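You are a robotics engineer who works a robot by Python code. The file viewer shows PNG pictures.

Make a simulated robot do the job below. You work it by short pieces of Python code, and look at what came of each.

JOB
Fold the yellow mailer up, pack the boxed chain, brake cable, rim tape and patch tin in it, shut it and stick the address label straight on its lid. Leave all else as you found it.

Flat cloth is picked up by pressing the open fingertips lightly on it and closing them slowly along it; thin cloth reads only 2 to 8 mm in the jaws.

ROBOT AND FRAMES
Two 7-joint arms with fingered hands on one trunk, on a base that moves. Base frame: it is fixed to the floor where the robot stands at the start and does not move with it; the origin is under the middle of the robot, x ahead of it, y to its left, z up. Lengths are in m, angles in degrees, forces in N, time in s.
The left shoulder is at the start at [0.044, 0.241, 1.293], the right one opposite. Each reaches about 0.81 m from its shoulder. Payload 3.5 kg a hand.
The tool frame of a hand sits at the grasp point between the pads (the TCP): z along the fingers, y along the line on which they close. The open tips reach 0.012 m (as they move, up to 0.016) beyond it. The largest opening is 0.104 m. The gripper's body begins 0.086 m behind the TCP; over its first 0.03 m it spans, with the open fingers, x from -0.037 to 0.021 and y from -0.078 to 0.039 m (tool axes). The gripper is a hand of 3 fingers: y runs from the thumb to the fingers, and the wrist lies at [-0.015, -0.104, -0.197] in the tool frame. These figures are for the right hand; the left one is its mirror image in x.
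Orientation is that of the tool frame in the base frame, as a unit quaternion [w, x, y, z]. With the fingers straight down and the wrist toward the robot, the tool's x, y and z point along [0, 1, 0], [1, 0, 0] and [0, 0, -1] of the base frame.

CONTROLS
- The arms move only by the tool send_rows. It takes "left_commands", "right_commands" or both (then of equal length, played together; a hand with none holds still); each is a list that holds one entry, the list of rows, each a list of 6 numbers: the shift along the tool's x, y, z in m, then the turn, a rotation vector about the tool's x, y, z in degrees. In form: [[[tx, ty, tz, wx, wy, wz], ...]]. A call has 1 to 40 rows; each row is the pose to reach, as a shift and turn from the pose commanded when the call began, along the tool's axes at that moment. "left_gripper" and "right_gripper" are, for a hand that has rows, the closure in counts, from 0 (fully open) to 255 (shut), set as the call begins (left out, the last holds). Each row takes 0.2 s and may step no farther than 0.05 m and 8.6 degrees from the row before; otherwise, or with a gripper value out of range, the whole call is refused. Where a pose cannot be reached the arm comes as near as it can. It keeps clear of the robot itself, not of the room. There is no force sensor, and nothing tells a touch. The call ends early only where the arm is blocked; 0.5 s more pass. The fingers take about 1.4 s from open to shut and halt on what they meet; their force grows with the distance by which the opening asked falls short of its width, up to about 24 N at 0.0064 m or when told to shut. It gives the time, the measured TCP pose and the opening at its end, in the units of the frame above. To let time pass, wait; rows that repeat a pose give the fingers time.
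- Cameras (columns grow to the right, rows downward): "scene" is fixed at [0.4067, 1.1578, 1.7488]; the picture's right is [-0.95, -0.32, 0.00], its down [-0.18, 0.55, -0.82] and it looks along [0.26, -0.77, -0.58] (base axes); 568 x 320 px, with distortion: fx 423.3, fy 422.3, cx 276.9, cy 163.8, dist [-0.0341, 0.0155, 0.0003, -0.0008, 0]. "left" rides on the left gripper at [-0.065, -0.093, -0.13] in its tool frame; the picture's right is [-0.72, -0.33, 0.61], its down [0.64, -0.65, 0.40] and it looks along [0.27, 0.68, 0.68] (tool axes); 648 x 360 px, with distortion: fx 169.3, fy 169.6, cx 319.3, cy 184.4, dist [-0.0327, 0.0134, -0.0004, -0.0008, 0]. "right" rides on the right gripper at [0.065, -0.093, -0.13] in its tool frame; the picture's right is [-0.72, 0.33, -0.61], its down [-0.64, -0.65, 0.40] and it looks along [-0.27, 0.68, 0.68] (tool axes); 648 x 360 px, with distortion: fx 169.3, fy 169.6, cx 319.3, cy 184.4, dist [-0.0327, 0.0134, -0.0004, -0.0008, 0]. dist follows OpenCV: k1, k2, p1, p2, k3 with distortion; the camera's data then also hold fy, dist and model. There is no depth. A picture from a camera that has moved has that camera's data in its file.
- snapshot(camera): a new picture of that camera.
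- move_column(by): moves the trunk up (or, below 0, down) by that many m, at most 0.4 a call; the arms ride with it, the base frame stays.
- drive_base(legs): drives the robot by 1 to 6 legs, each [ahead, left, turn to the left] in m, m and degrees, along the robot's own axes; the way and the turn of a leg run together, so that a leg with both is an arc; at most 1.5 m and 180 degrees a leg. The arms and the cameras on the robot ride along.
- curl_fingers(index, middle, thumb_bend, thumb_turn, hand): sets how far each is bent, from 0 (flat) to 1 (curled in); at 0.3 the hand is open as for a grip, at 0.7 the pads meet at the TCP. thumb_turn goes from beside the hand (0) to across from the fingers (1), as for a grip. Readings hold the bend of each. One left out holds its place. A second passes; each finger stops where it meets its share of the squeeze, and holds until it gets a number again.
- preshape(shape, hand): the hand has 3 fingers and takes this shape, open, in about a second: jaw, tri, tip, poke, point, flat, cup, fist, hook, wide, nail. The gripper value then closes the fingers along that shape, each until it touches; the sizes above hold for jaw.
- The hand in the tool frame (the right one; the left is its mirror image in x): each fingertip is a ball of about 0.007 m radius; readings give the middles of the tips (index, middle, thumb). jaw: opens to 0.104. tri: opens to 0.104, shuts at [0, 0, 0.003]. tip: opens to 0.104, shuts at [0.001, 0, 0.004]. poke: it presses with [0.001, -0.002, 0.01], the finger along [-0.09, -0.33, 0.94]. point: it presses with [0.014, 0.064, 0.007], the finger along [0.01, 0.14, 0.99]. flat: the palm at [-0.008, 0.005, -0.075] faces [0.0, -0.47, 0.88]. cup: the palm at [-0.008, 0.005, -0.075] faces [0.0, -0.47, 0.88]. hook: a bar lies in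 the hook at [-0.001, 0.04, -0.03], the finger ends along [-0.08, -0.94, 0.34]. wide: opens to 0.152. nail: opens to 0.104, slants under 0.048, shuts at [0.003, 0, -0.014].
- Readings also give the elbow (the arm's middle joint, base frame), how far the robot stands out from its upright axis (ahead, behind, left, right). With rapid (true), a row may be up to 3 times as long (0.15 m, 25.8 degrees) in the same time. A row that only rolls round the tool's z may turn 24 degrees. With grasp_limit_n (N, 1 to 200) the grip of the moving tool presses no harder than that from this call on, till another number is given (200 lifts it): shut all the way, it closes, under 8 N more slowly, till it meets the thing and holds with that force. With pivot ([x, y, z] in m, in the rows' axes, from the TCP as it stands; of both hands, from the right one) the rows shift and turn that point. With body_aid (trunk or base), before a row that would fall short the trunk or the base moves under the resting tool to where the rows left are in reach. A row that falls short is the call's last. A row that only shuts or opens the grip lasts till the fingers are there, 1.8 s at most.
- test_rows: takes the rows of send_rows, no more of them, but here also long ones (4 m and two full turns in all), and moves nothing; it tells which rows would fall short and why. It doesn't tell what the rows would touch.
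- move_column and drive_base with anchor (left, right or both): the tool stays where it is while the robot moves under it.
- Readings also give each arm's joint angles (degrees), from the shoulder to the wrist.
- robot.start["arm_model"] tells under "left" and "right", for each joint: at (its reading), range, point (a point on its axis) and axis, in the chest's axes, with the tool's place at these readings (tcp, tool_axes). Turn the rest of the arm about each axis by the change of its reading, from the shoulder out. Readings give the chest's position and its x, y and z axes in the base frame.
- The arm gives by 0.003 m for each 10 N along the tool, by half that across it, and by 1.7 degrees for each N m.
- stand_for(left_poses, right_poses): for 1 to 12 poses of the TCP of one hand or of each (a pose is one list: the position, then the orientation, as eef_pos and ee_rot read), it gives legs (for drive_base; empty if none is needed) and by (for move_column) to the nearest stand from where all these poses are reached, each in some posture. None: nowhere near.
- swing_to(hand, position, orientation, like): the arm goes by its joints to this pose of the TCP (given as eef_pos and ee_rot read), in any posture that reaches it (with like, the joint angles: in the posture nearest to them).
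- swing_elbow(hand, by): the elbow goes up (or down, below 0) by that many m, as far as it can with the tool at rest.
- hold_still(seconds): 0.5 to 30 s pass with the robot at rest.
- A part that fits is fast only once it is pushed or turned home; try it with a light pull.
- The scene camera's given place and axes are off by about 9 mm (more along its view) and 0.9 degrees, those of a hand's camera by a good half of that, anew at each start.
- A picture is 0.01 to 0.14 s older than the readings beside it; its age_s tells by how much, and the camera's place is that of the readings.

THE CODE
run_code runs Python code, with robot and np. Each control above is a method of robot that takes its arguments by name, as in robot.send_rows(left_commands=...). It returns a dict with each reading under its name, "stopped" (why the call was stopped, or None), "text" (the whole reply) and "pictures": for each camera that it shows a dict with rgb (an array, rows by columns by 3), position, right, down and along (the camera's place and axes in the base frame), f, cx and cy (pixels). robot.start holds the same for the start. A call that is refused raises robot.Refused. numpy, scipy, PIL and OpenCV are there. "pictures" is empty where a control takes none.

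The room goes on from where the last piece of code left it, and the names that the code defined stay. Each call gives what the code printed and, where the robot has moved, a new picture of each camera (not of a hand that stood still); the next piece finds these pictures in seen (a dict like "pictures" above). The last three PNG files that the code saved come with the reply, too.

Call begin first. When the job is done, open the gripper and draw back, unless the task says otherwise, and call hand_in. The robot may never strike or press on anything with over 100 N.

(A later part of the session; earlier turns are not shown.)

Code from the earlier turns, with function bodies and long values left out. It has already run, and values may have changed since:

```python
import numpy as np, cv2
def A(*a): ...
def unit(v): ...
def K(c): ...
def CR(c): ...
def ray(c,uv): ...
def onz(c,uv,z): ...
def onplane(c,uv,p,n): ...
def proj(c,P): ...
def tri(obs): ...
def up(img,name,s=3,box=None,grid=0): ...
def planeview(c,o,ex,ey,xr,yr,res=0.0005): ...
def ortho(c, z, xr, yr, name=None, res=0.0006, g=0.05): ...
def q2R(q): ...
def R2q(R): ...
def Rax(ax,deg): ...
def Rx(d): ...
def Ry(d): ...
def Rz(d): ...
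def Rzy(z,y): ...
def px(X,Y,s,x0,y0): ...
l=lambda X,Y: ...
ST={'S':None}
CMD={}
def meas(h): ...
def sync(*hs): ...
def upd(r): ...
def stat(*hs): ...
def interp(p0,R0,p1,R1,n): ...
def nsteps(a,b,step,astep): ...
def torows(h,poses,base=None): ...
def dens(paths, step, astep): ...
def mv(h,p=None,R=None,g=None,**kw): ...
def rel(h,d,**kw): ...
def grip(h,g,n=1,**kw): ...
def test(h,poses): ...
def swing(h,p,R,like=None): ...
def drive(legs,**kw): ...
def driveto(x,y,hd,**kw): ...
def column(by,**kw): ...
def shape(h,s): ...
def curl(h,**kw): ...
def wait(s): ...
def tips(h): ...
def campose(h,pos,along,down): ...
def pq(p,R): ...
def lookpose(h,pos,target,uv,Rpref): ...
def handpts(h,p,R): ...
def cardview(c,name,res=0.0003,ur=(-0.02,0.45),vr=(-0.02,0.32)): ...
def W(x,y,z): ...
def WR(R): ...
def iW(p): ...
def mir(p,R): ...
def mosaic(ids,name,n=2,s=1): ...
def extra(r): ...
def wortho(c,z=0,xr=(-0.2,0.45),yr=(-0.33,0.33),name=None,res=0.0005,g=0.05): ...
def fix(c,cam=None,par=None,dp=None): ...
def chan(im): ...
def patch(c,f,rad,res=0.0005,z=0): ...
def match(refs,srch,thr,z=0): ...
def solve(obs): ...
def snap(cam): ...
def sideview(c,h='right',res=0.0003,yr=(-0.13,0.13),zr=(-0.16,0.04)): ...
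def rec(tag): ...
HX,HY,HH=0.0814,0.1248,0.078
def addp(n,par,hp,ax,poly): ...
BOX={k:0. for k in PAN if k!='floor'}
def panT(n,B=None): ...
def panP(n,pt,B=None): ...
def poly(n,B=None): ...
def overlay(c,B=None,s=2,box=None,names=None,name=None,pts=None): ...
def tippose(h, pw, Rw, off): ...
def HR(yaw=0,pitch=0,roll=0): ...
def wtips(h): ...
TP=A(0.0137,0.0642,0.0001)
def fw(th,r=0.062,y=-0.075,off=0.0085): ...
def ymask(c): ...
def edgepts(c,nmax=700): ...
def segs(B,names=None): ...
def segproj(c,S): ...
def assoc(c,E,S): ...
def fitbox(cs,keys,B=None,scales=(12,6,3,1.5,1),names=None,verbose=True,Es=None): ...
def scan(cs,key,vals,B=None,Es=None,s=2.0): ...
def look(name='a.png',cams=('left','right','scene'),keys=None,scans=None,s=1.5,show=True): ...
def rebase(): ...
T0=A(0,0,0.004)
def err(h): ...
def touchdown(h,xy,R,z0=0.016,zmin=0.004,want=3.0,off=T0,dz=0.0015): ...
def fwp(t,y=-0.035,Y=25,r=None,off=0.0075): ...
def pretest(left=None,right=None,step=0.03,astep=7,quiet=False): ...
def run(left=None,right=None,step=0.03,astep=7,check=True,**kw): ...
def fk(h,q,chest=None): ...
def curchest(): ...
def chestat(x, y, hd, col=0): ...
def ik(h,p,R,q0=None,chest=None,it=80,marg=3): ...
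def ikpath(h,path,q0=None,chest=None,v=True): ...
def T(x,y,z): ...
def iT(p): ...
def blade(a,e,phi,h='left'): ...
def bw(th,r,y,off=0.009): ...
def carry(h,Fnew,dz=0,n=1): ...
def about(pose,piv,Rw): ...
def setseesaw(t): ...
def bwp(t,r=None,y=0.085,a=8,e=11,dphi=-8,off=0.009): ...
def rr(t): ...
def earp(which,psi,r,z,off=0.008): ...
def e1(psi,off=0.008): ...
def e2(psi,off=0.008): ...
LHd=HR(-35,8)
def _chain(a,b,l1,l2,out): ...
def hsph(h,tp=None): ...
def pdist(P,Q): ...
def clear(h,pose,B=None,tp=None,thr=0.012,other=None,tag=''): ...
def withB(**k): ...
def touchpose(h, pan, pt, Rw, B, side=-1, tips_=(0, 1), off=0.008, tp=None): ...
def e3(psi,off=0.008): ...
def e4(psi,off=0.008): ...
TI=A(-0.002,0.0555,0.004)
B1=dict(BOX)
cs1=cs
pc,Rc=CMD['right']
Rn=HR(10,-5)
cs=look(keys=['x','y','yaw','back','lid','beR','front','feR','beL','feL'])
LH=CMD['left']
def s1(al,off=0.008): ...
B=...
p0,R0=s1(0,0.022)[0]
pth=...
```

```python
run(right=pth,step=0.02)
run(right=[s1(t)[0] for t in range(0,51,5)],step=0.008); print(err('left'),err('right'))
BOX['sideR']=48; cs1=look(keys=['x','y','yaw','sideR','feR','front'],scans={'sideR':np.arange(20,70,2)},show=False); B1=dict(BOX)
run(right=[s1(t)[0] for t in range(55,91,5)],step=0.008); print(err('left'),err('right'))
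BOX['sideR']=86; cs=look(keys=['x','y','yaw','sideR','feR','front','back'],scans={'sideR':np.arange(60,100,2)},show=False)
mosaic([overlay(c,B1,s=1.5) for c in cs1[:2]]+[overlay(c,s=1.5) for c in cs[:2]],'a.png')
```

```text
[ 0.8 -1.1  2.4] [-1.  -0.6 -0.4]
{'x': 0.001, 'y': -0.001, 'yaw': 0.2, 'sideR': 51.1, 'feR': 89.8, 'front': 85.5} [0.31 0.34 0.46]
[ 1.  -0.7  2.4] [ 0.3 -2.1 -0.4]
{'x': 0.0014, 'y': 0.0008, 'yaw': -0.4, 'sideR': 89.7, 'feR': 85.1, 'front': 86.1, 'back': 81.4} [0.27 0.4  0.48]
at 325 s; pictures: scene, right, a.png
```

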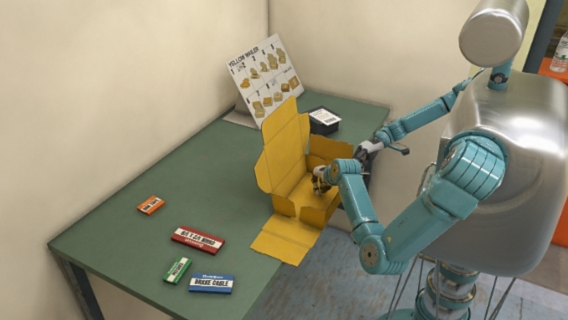

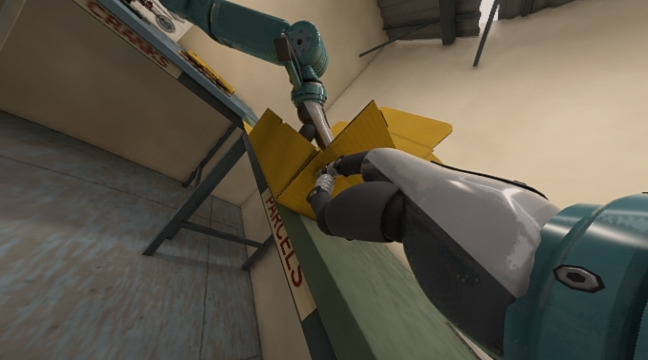

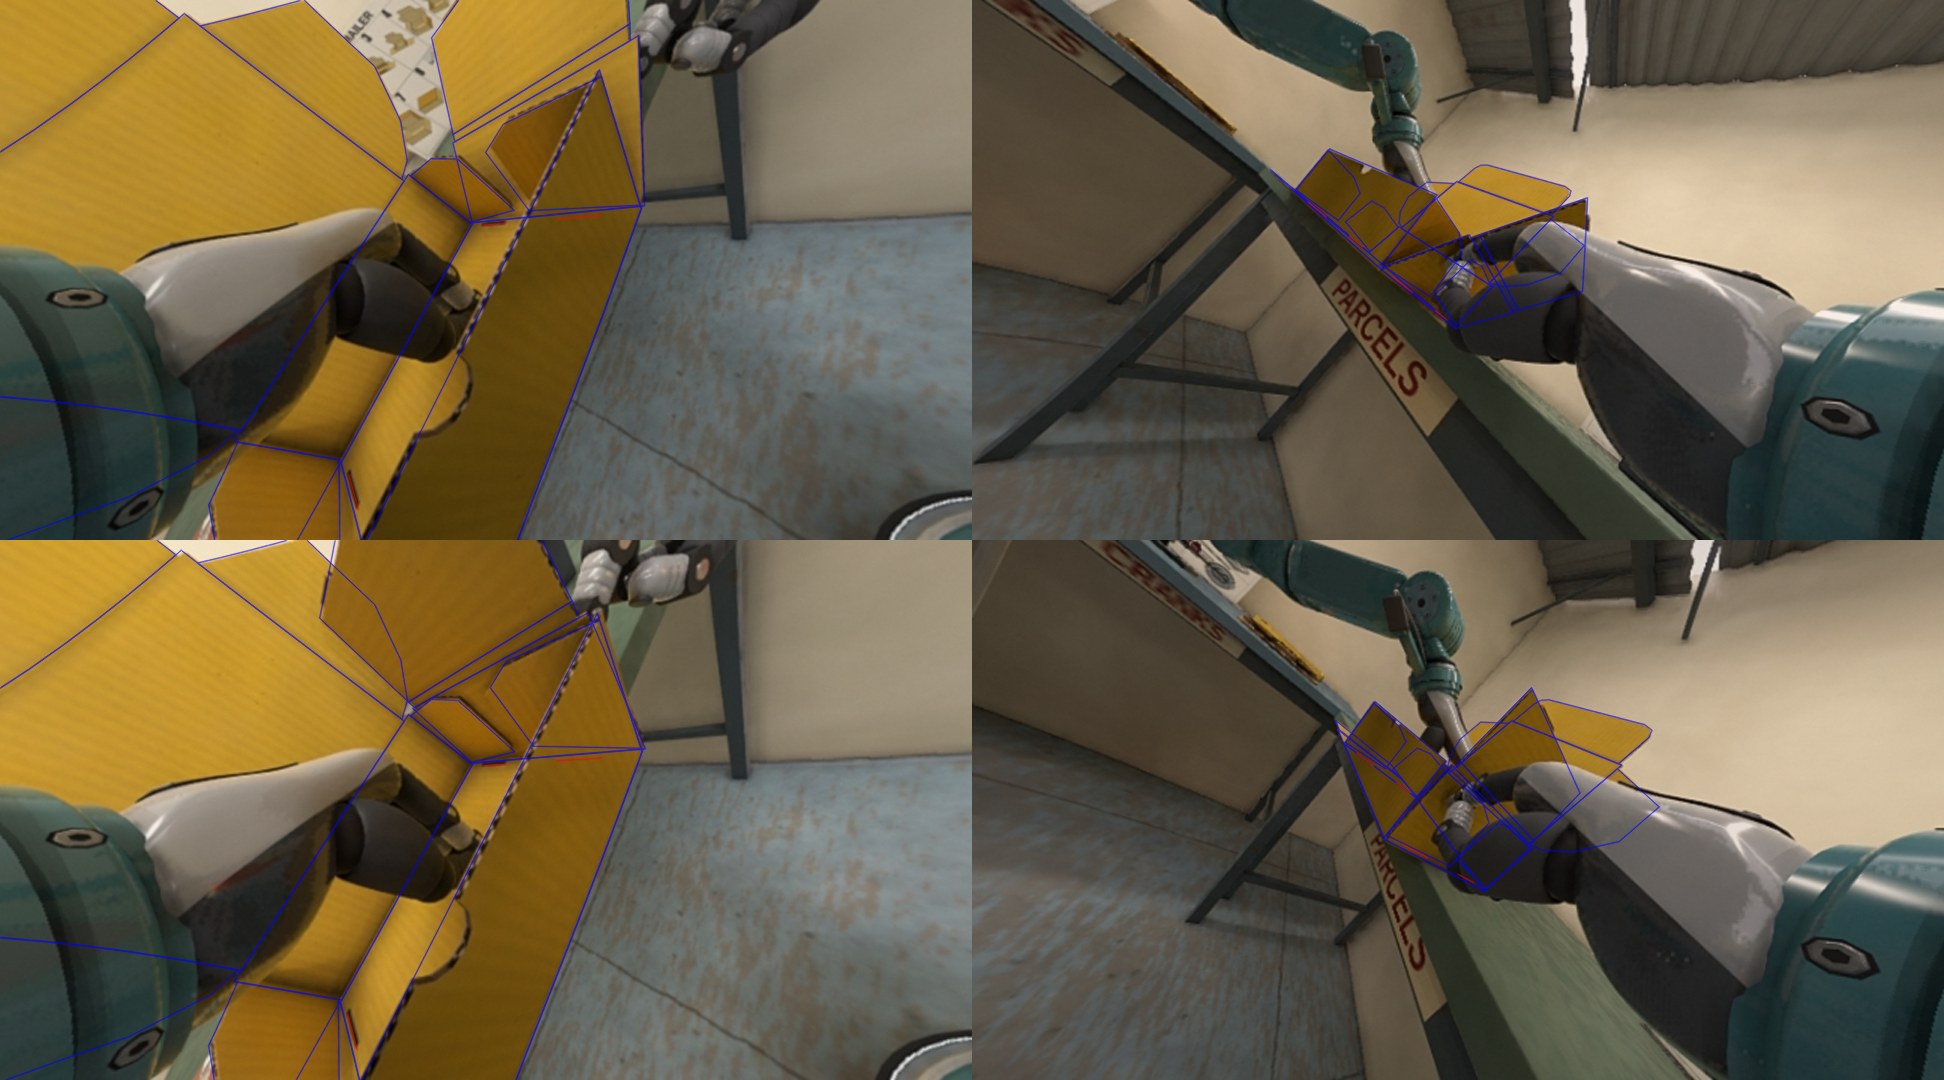

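```python
run(right=[s1(t)[0] for t in range(85,44,-5)]+[s1(38,0.012)[0]],step=0.01)
pc,Rc=CMD['right']
run(right=[(pc+WR(A(-0.05,-0.03,0.0)),Rc),tippose('right',(-0.10,-0.28,0.13),HR(60,35),TP),tippose('right',(-0.02,-0.31,0.17),HR(70,25),TP)],step=0.02)
cs=look(keys=['x','y','yaw','sideR','inR','feR','beR','front','back'],scans={'sideR':np.arange(30,80,2)})
shape('right','jaw')
JAW={}
for g in (0,40,80,120,160,200,230):
    grip('right',g); JAW[g]=np.array(ST['S']['right_fingertips']); print(g,ST['S']['right_finger_gap'],JAW[g].tolist())
```

```text
{'x': 0.0016, 'y': 0.0006, 'yaw': -0.3, 'sideR': 54.5, 'inR': 0.5, 'feR': 80.7, 'beR': 90.9, 'front': 85.9, 'back': 81.5} [0.34 0.41 0.48]
0 0.0986 [[0.006, 0.058, 0.0035], [-0.0102, 0.0587, 0.0035], [0.0008, -0.0586, 0.0021]]
40 0.0888 [[0.0059, 0.0512, 0.0045], [-0.0109, 0.0511, 0.0042], [0.0, -0.0513, 0.0037]]
80 0.071 [[0.0062, 0.0405, 0.0035], [-0.0106, 0.042, 0.0041], [-0.0002, -0.0419, 0.0028]]
120 0.0532 [[0.006, 0.0336, 0.0049], [-0.0119, 0.0334, 0.004], [-0.0003, -0.0337, 0.0038]]
160 0.0383 [[0.0064, 0.0259, 0.0039], [-0.0112, 0.0266, 0.0042], [0.0003, -0.027, 0.0031]]
200 0.0196 [[0.0058, 0.017, 0.004], [-0.0107, 0.018, 0.004], [0.0, -0.0184, 0.003]]
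230 0.0116 [[0.0044, 0.0066, 0.0024], [-0.0116, 0.0092, 0.0018], [-0.0008, -0.0042, 0.0002]]
at 340 s; pictures: scene, right, a.png
```

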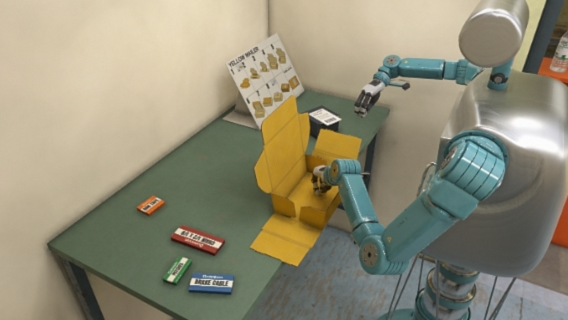

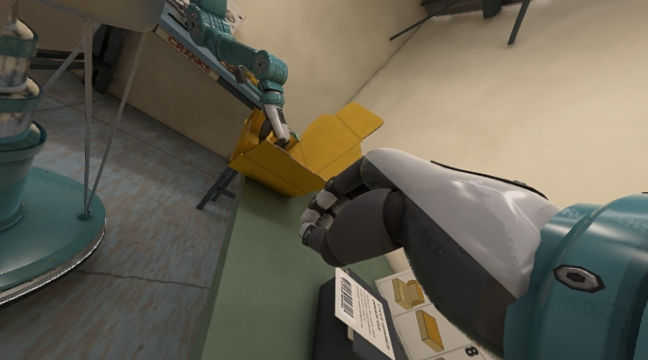

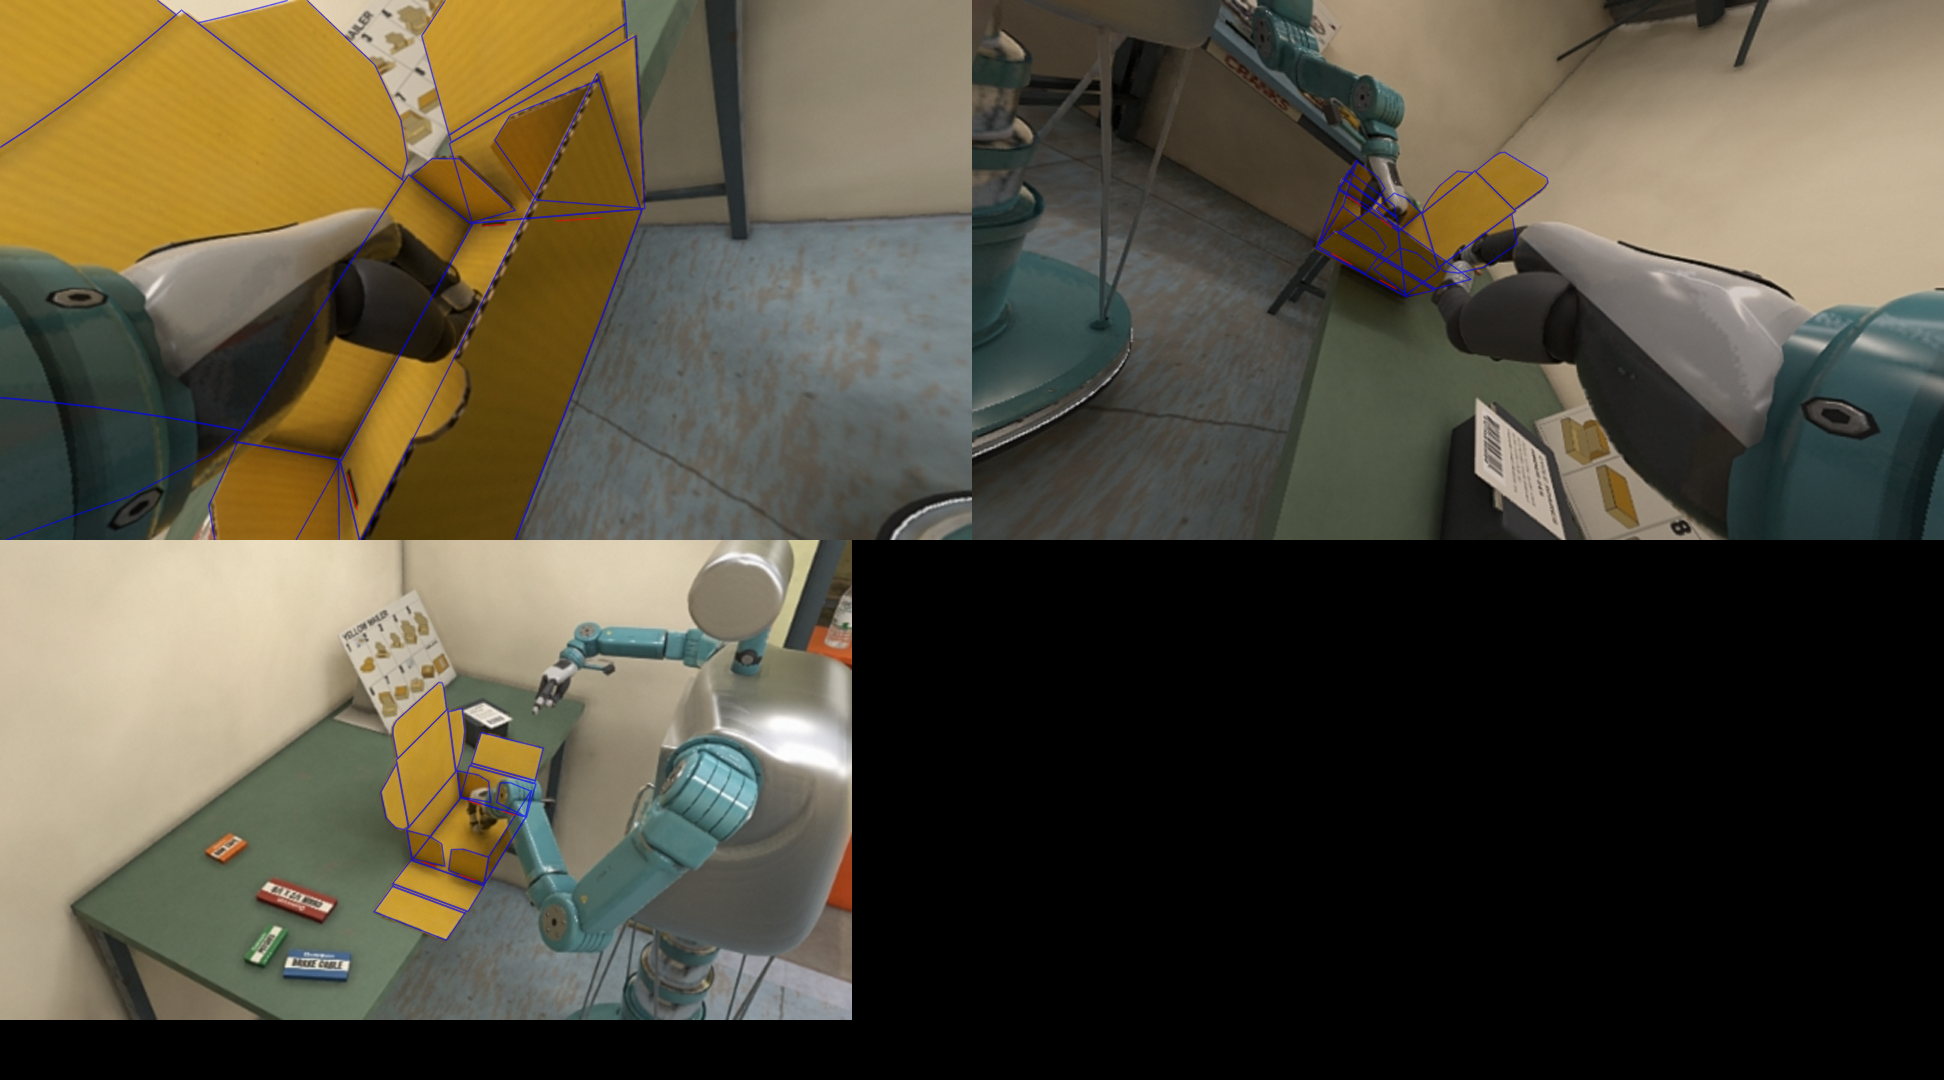

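```python
rebase(); BOX['feR']=87
grip('right',80)
run(left=[tippose('left',(-0.012,-0.025,0.025),LHd,T0),tippose('left',(-0.008,0.04,0.025),LHd,T0)])
touchdown('left',(-0.008,0.04),LHd,z0=0.015,want=3.5); LH=CMD['left']
def jawtips(g,h='right'):
    d=(0.1185-0.000418*g)/2;t=np.array([[0.006,d,0.004],[-0.011,d,0.004],[0,-d,0.003]]);return t*(A(1,1,1) if h=='right' else A(-1,1,1))
def roll(sd,al,de,s,g=None,pit=None,x=0.0,yaw=88,off=0.008,tgap=0.0):
    h='right' if sd=='R' else 'left';sg=-1 if sd=='R' else 1
    B=withB(**{'side'+sd:al,'strip'+sd:de/2,'in'+sd:de/2})
    Rp,t=panT('in'+sd,B);F=iW(Rp@A(x,sg*(0.2105+s),0.001-off)+t);dy=HY+0.0085+tgap-sg*F[1]
    if g is None: g=(0.1185-dy/np.cos(np.radians(pit)))/0.000418
    D=0.1185-0.000418*g
    if pit is None: pit=np.degrees(np.arccos(min(1,dy/D)))
    tp=jawtips(g,h);R=WR(HR(-sg*yaw,pit));return (W(*F)-R@tp[:2].mean(0),R),B,g,pit,tp
SA=[(48,0,.068,80,55),(54,0,.068,80,55),(62,4,.0675,80,55),(70,9,.067,80,55),(78,14,.0665,80,55),(85,20,.066,80,55),(90,27,.0655,80,54),(90,40,.065,80,50),(90,50,.0645,80,46),(90,60,.064,80,41),(90,70,.0635,80,35),(90,80,.063,80,29),(90,90,.062,80,24),(90,100,.061,80,24)]
SC=[(90,110,.060,None,17),(90,120,.059,None,9),(90,130,.058,None,2),(90,138,.057,None,-2),(90,146,.0565,None,-5),(90,153,.056,None,-6),(90,160,.0555,None,-6),(90,166,.055,None,-5),(90,172,.055,None,-3),(90,178,.055,None,0)]
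for a in SA+SC:
    p,B,g,pit,tp=roll('R',*a); clear('right',p,B,tp=tp,other=LH,thr=0.006,tag='%s g%.0f p%.0f th%s'%(a[:2],g,pit,iW(p[0]+p[1]@tp[2]).round(3)))
ikpath('right',[roll('R',*a)[0] for a in (SA[0],SA[6],SA[12],SC[3],SC[-1])]); print(pretest(right=[roll('R',*a)[0] for a in SA+SC]))
```

```text
frame {'o': array([0.633 , 0.1031, 0.8505]), 'a': -9.321668167595892}
left down at 0.006 err [ 0.  -2.7  3.2] e0 -1.7 tips [[-0.0104, 0.0322, 0.011], [-0.0004, 0.0447, 0.011], [-0.0077, 0.0389, 0.0118]]
(48, 0) g80 p55 th[-0.004 -0.283  0.041] mid2-inR -2, indT-inR -1, ind2-inR -1, midT-inR -0
(54, 0) g80 p55 th[-0.004 -0.271  0.052] indT-inR -1, mid2-inR -0, midT-inR -0, ind2-inR 1
(62, 4) g80 p55 th[-0.004 -0.249  0.066] indT-inR -1, midT-inR -0, mid2-inR 2, ind2-inR 3
(70, 9) g80 p55 th[-0.004 -0.224  0.077] indT-inR -1, midT-inR -0, mid2-inR 4, ind2-inR 5
(78, 14) g80 p55 th[-0.004 -0.197  0.083] indT-inR -1, midT-inR -0
(85, 20) g80 p55 th[-0.004 -0.171  0.083] indT-inR -1, midT-inR -0
(90, 27) g80 p54 th[-0.004 -0.151  0.08 ] indT-inR -1, midT-inR -0
(90, 40) g80 p50 th[-0.004 -0.142  0.077] indT-inR -1, midT-inR -0
(90, 50) g80 p46 th[-0.005 -0.137  0.073] indT-inR -1, midT-inR -0, thT-sideR 4, thT-feR 4, thT-stripR 6
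(90, 60) g80 p41 th[-0.005 -0.135  0.07 ] indT-inR -1, midT-inR -0, thT-feR 1, thT-sideR 2
(90, 70) g80 p35 th[-0.005 -0.134  0.067] indT-inR -1, midT-inR -0, thT-feR -0, thT-sideR 1
(90, 80) g80 p29 th[-0.005 -0.135  0.064] indT-inR -1, midT-inR -0, thT-feR -0, thT-sideR 1
(90, 90) g80 p24 th[-0.005 -0.136  0.059] indT-inR -0, midT-inR -0, thT-feR 1, thT-sideR 3
(90, 100) g80 p24 th[-0.005 -0.136  0.048] midT-inR -1, indT-inR -0, thT-feR 1, thT-sideR 3
(90, 110) g101 p17 th[-0.005 -0.133  0.05 ] thT-feR -2, midT-inR -1, indT-inR -0, thT-sideR 0, th2-feR 3, th2-sideR 5
(90, 120) g116 p9 th[-0.005 -0.133  0.051] thT-feR -2, midT-inR -1, indT-inR -0, thT-sideR 0, th2-feR 2, th2-sideR 4
(90, 130) g130 p2 th[-0.005 -0.133  0.051] thT-feR -2, midT-inR -1, indT-inR -0, thT-sideR -0, th2-feR 1, th2-sideR 3, th2-stripR 6
(90, 138) g143 p-2 th[-0.005 -0.133  0.049] thT-feR -2, midT-inR -1, indT-inR -0, thT-sideR -0, th2-feR 0, th2-sideR 2, th2-stripR 5
(90, 146) g156 p-5 th[-0.004 -0.133  0.045] thT-feR -2, midT-inR -1, indT-inR -0, th2-feR -0, thT-sideR -0, th2-sideR 2, th2-stripR 4
(90, 153) g170 p-6 th[-0.004 -0.133  0.041] thT-feR -2, midT-inR -1, indT-inR -0, thT-sideR -0, th2-feR -0, th2-sideR 2
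(90, 160) g184 p-6 th[-0.004 -0.133  0.037] thT-feR -2, midT-inR -1, indT-inR -0, thT-sideR -0, th2-feR 0, th2-sideR 2
(90, 166) g197 p-5 th[-0.004 -0.133  0.034] thT-feR -2, midT-inR -1, indT-inR -0, thT-sideR -0, th2-feR 1, th2-sideR 3
(90, 172) g210 p-3 th[-0.004 -0.133  0.03 ] thT-feR -2, midT-inR -1, indT-inR -0, thT-sideR -0, th2-feR 2, th2-sideR 4
(90, 178) g224 p0 th[-0.003 -0.133  0.027] thT-feR -2, midT-inR -1, indT-inR -0, thT-sideR -0, th2-feR 2, midT-beR 4, th2-sideR 5
right [ 51.  31. -41.  21. -40. 106.  63.] err 0.000 elb [-0.22 -0.38  0.24] wr [ 0.   -0.48  0.11]
right [ 39.  35. -40.  67. -39.  74.  80.] err 0.000 elb [-0.26 -0.4   0.21] wr [ 0.   -0.35  0.15]
right [ 51.  39. -59.  83. -65.  56. 106.] err 0.000 elb [-0.24 -0.41  0.25] wr [ 0.   -0.27  0.22]
right [ 65.  35. -75.  86. -89.  59. 132.] err 0.000 elb [-0.19 -0.39  0.29] wr [ 0.01 -0.2   0.25]
right [ 62.  37. -74.  84. -86.  57. 126.] err 0.000 elb [-0.21 -0.4   0.28] wr [ 0.01 -0.23  0.23]
True
at 346 s; pictures: scene, right, left
```

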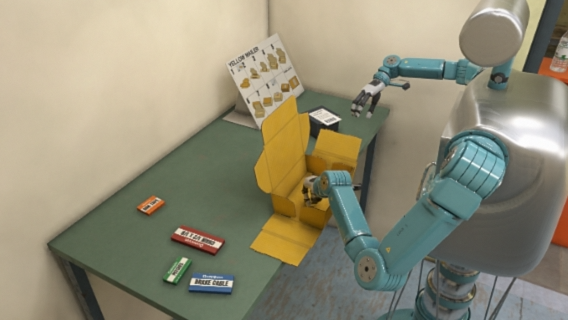

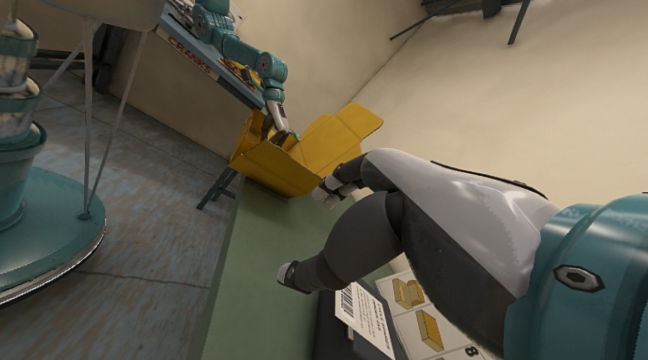

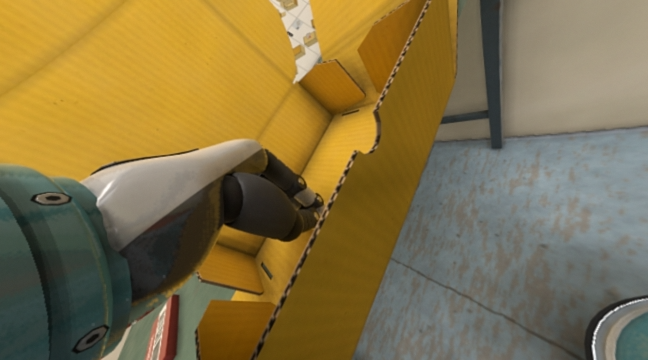

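```python
def rA(a,sd='R',**k): return roll(sd,*a,yaw=min(88,70+(a[0]-48)*0.43),**k)
p0,R0=rA(SA[0],off=0.012)[0]
run(right=[(p0+WR(A(-0.02,-0.03,0.03)),R0),(p0,R0)],step=0.02)
run(right=[rA(a)[0] for a in SA[1:7]],step=0.008,astep=4); print(err('left'),err('right'))
def lk(sd,al,de,show=True,extra=()):
    BOX.update({'side'+sd:al,'strip'+sd:de/2,'in'+sd:de/2})
    cs=look(keys=['x','y','yaw','side'+sd,'in'+sd,'front','back']+list(extra),show=show); print('delta',BOX['strip'+sd]+BOX['in'+sd]); return cs
cs1=lk('R',90,27,False); B1=dict(BOX)
run(right=[rA(a)[0] for a in SA[7:10]],step=0.008,astep=4); print(err('left'),err('right'))
cs=lk('R',90,60,False)
mosaic([overlay(c,B1,s=1.5) for c in cs1[:2]]+[overlay(c,s=1.5) for c in cs[:2]],'a.png')
```

```text
[ 0.2 -2.9  3.2] [ 0.4 -0.3 -0.9]
{'x': -0.0012, 'y': -0.0009, 'yaw': -0.8, 'sideR': 88.3, 'inR': 18.0, 'front': 85.9, 'back': 81.1} [0.33 0.29 0.46]
delta 31.46502368599174
[ 0.2 -2.9  3.2] [-0.3  0.1 -0.7]
{'x': -0.0002, 'y': -0.0031, 'yaw': -0.2, 'sideR': 90.1, 'inR': 32.0, 'front': 85.7, 'back': 81.7} [0.3  0.32 0.43]
delta 61.959940958798015
at 355 s; pictures: scene, right, a.png
```

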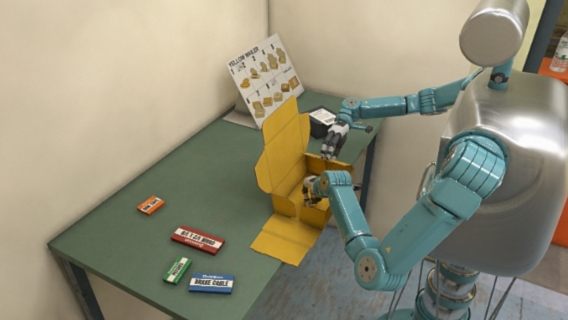

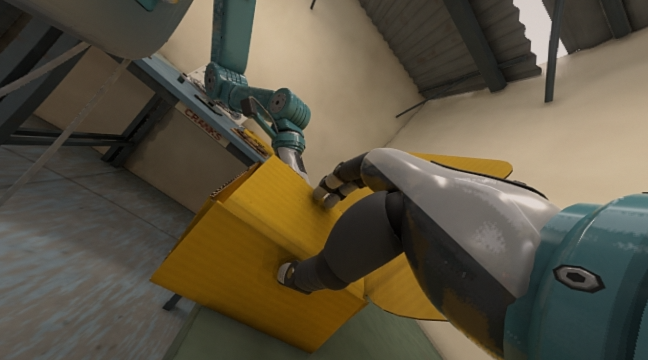

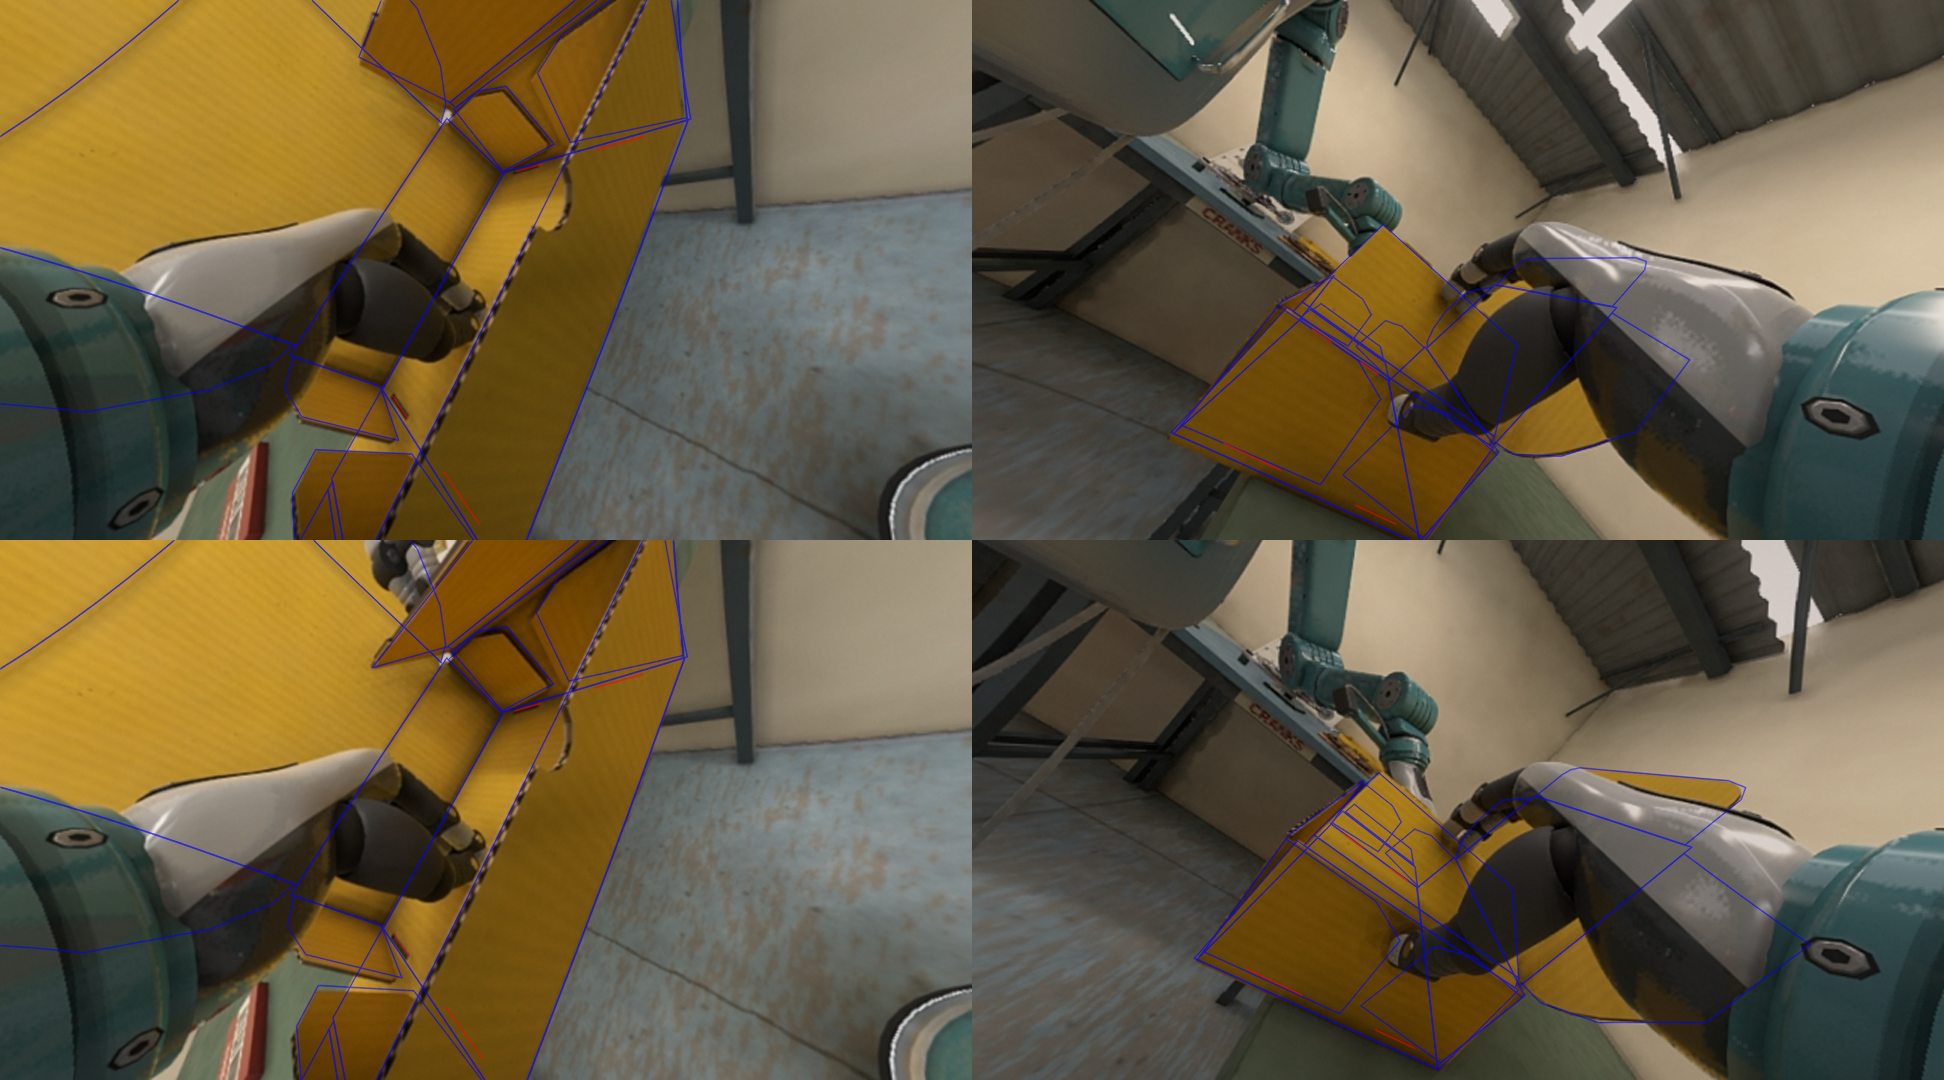

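```python
BOX.update(y=-0.001,yaw=0,x=0); rebase()
run(right=[rA(a)[0] for a in SA[10:]],step=0.008,astep=4); print(err('left'),err('right'))
cs1=lk('R',90,100,False); B1=dict(BOX)
def stepC(a,sd='R',**k):
    h='right' if sd=='R' else 'left'
    p,B,g,pit,tp=rA(a,sd,**k); mv(h,*p,g=g,step=0.008,astep=4); print(a[1],round(g),err(h),ST['S'][h+'_finger_gap'],wtips(h).round(4).tolist())
for a in SC[:3]: stepC(a)
cs=lk('R',90,130,False)
mosaic([overlay(c,B1,s=1.5) for c in cs1[:2]]+[overlay(c,s=1.5) for c in cs[:2]],'a.png')
```

```text
frame {'o': array([0.6328, 0.1021, 0.8505]), 'a': -9.321668167595892}
[ 0.2 -2.9  3.2] [-0.1 -0.1 -0.4]
{'x': -0.0004, 'y': -0.0002, 'yaw': -0.3, 'sideR': 89.6, 'inR': 51.8, 'front': 85.8, 'back': 83.9} [0.33 0.32 0.45]
delta 101.7865088543721
110 102 [-1.  -1.3 -0.2] 0.0644 [[-0.0098, -0.0604, 0.0709], [0.0075, -0.061, 0.0717], [-0.0065, -0.1367, 0.0491]]
120 116 [-0.4 -0.1 -0.9] 0.0546 [[-0.0098, -0.0645, 0.0605], [0.0077, -0.0638, 0.0598], [-0.0055, -0.132, 0.051]]
130 131 [-0.2  0.6 -0.2] 0.0474 [[-0.0089, -0.0698, 0.0516], [0.007, -0.0695, 0.0514], [-0.0062, -0.1319, 0.0502]]
{'x': -0.0004, 'y': -0.0001, 'yaw': -0.2, 'sideR': 89.4, 'inR': 68.4, 'front': 86.4, 'back': 86.0} [0.35 0.27 0.45]
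delta 133.38596206955123
at 360 s; pictures: scene, right, a.png
```

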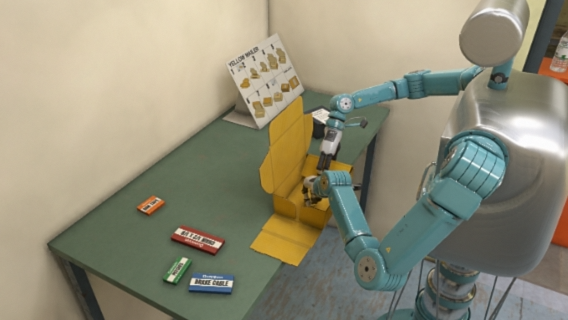

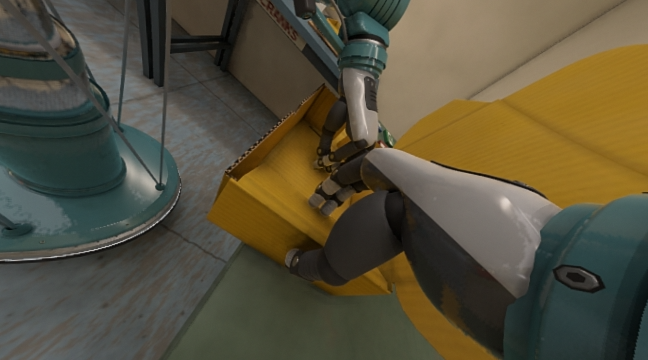

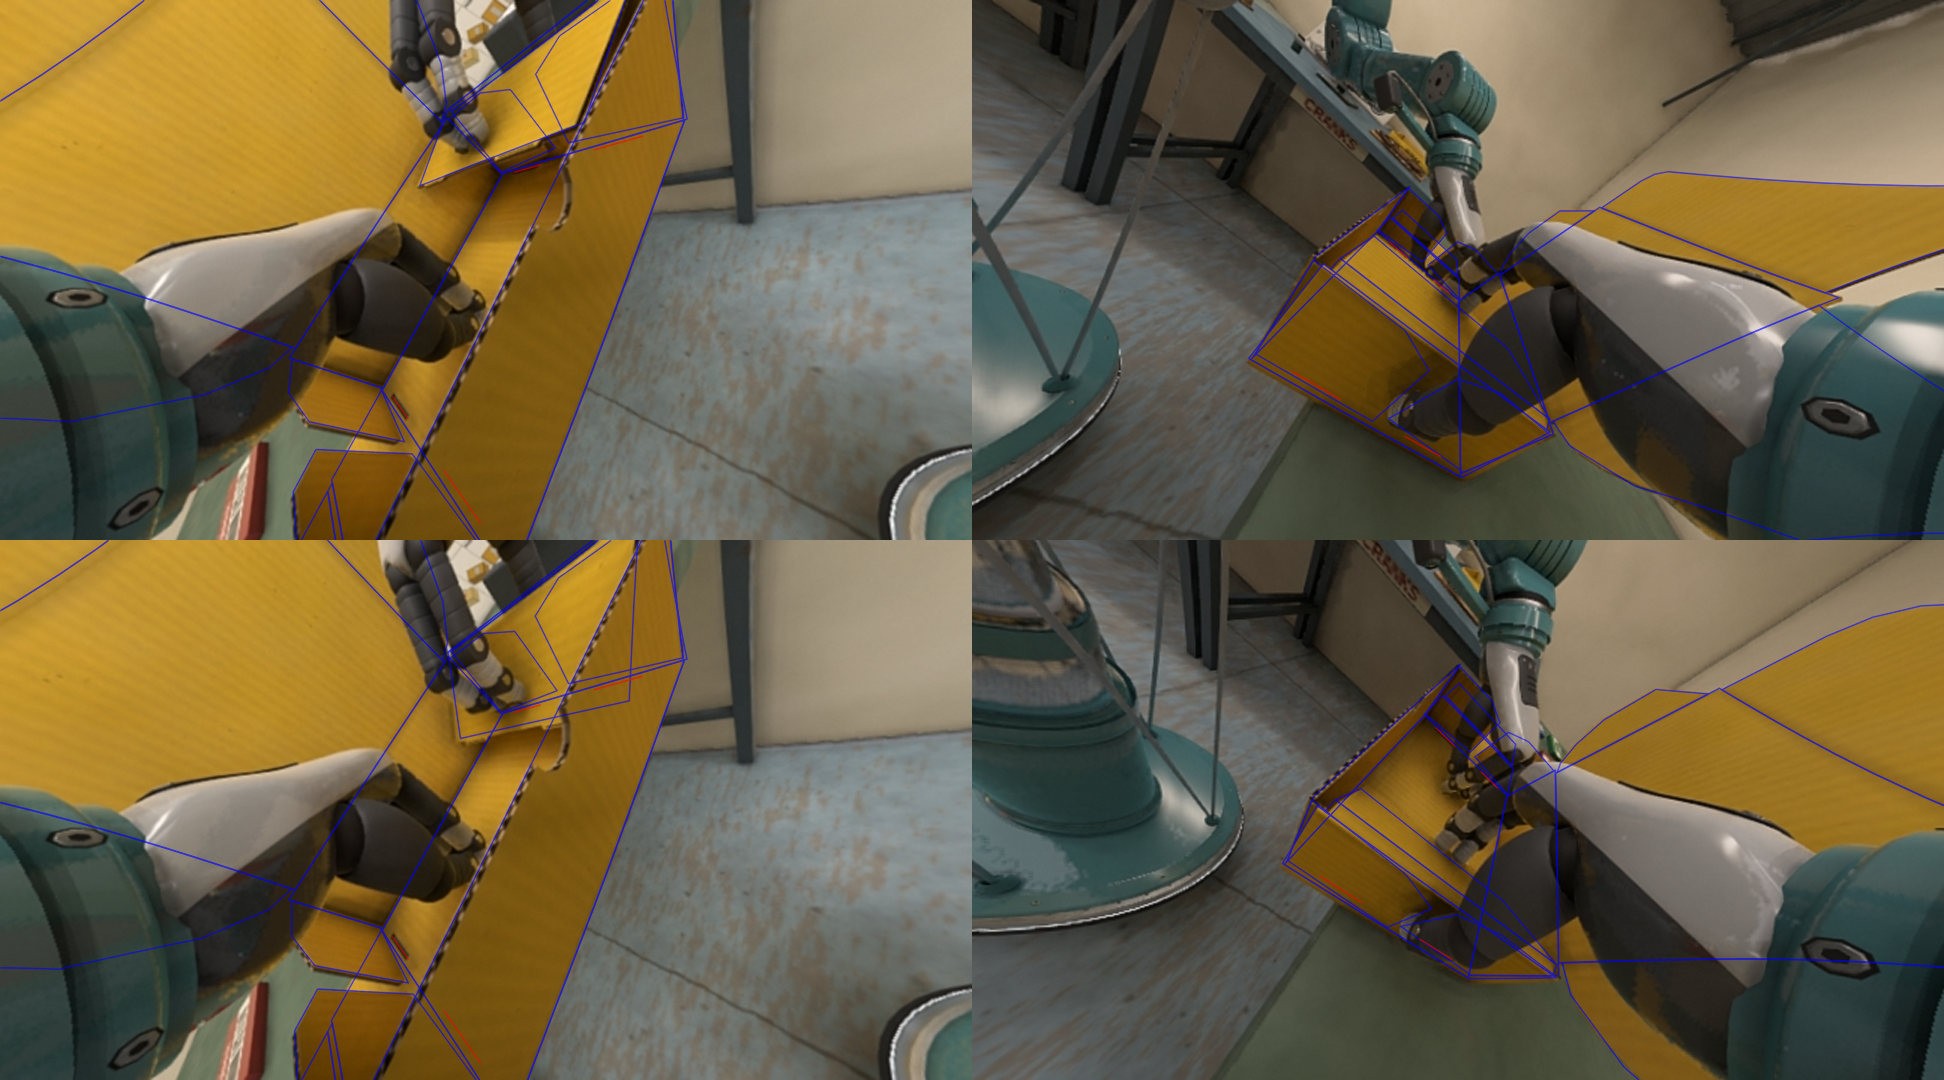

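```python
for a in SC[3:7]: stepC(a)
cs1=lk('R',90,160,False); B1=dict(BOX)
for a in SC[7:]: stepC(a)
cs=lk('R',90,178,False); print(err('left'))
crop=lambda c,b,s:cv2.resize(np.ascontiguousarray(c['rgb'][b[1]:b[3],b[0]:b[2]]),None,fx=s,fy=s,interpolation=cv2.INTER_CUBIC)
mosaic([crop(cs1[0],(280,40,440,160),6),crop(cs[0],(280,40,440,160),6),overlay(cs[0],s=1.5),overlay(cs[1],s=1.5)],'a.png')
```

```text
138 143 [-0.1  0.9  0.2] 0.045 [[-0.0093, -0.0747, 0.0461], [0.0079, -0.0737, 0.047], [-0.0049, -0.1317, 0.0488]]
146 157 [ 0.6 -1.2  0.2] 0.0387 [[-0.009, -0.0844, 0.0412], [0.0083, -0.0831, 0.0409], [-0.0044, -0.1325, 0.0467]]
153 170 [ 0.1 -1.2  0.7] 0.0337 [[-0.0093, -0.0903, 0.0375], [0.0084, -0.0883, 0.0369], [-0.004, -0.133, 0.0424]]
160 184 [ 0.4 -1.4  1.5] 0.0284 [[-0.009, -0.0965, 0.0347], [0.0083, -0.0952, 0.0346], [-0.0042, -0.1309, 0.0402]]
{'x': -0.0005, 'y': -0.0004, 'yaw': -0.2, 'sideR': 88.5, 'inR': 70.1, 'front': 86.6, 'back': 86.5} [0.3  0.27 0.43]
delta 150.10007682951994
166 198 [0.6 1.3 3.6] 0.0258 [[-0.0082, -0.0972, 0.0341], [0.0085, -0.0952, 0.0343], [-0.0038, -0.1307, 0.0379]]
172 211 [0.8 1.8 5.6] 0.0229 [[-0.0089, -0.0987, 0.034], [0.009, -0.0984, 0.0335], [-0.004, -0.131, 0.0368]]
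178 225 [-0.4  4.1  8. ] 0.0228 [[-0.01, -0.0976, 0.0344], [0.0075, -0.098, 0.035], [-0.0051, -0.1311, 0.0364]]
{'x': -0.0004, 'y': 0.0006, 'yaw': -0.3, 'sideR': 87.3, 'inR': 62.4, 'front': 86.3, 'back': 86.5} [0.3  0.26 0.45]
delta 151.38251124711357
[ 0.1 -2.8  3.2]
at 365 s; pictures: scene, right, a.png
```

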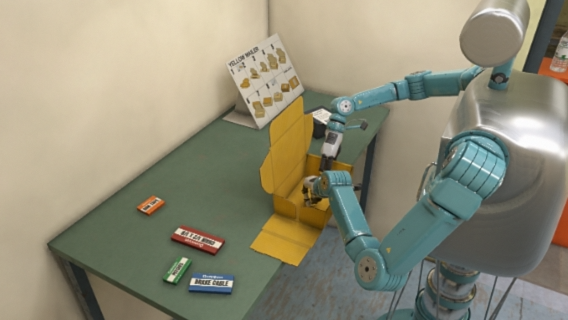

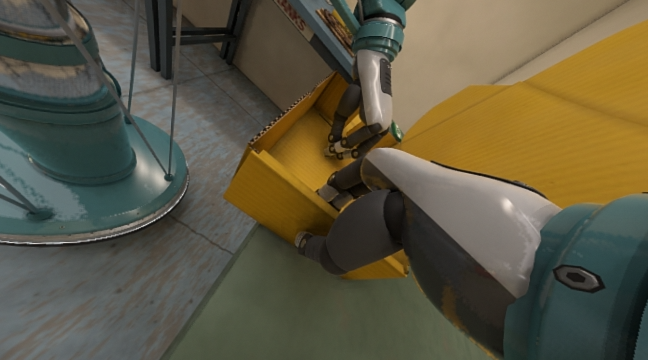

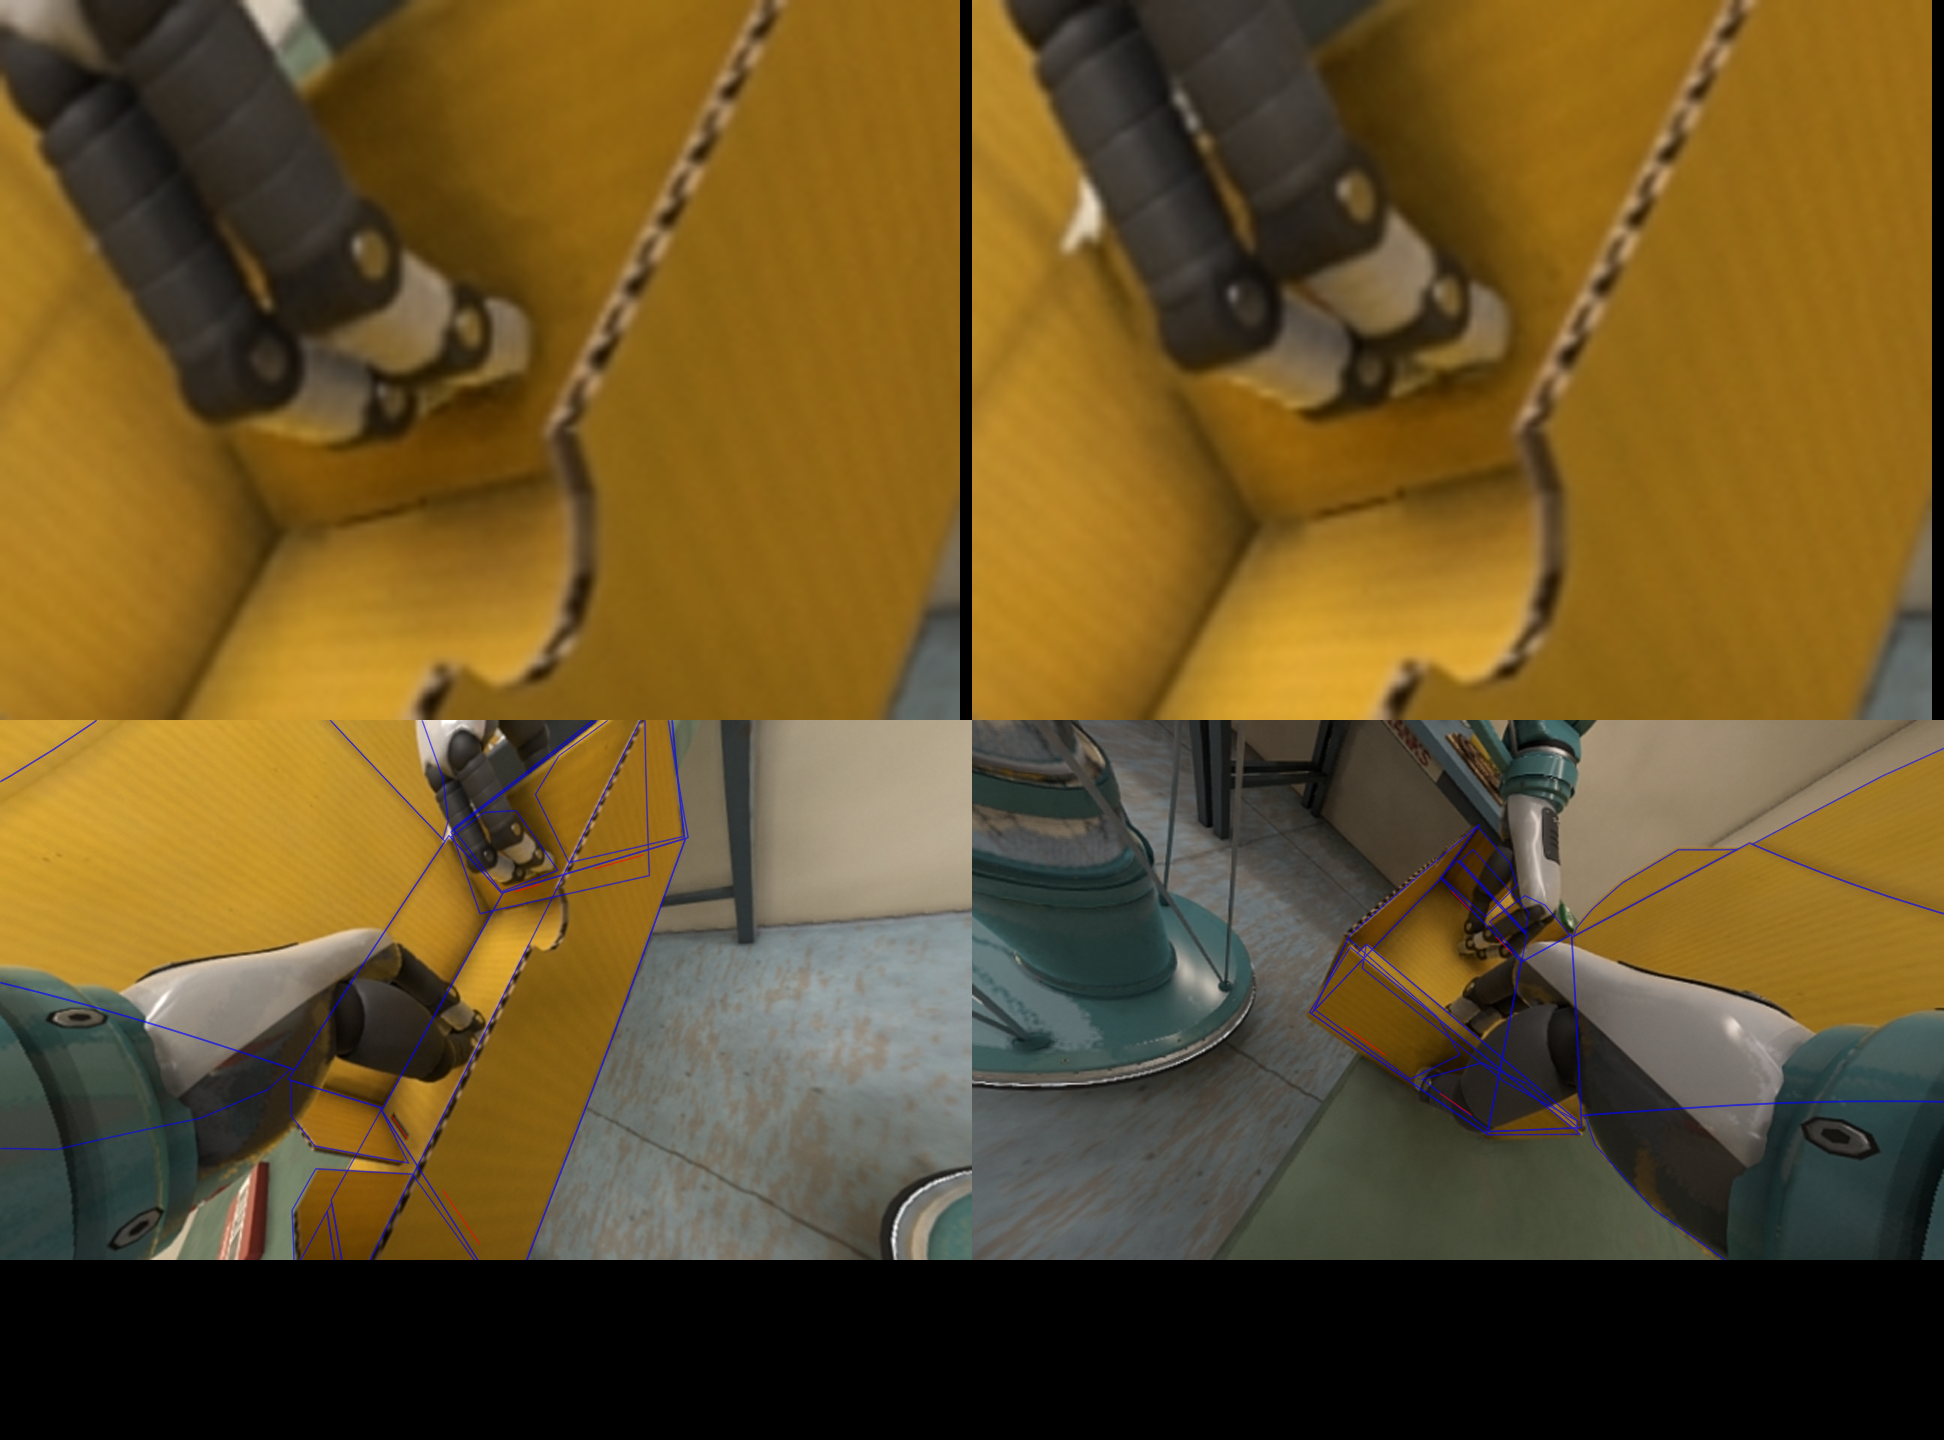

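```python
for dz in (0.005,0.004,0.003):
    rel('right',(0,0,dz),tol=0.012); print(err('right'),ST['S']['right_finger_gap'],wtips('right').round(4).tolist())
cs=[snap('left'),snap('right')]
mosaic([crop(cs[0],(280,40,440,160),6),crop(cs[1],(220,120,380,240),6)],'a.png')
```

```text
[0.4 1.8 2.3] 0.0225 [[-0.0097, -0.1034, 0.034], [0.0085, -0.1028, 0.0353], [-0.0035, -0.1316, 0.0362]]
[-0.4  0.7 -0.1] 0.0214 [[-0.0104, -0.1046, 0.0356], [0.0076, -0.105, 0.0366], [-0.0044, -0.1323, 0.0375]]
[-1.3 -2.  -1.6] 0.0173 [[-0.0114, -0.1121, 0.0374], [0.0058, -0.1125, 0.0391], [-0.0058, -0.1318, 0.0392]]
at 368 s; pictures: scene, right, a.png
```

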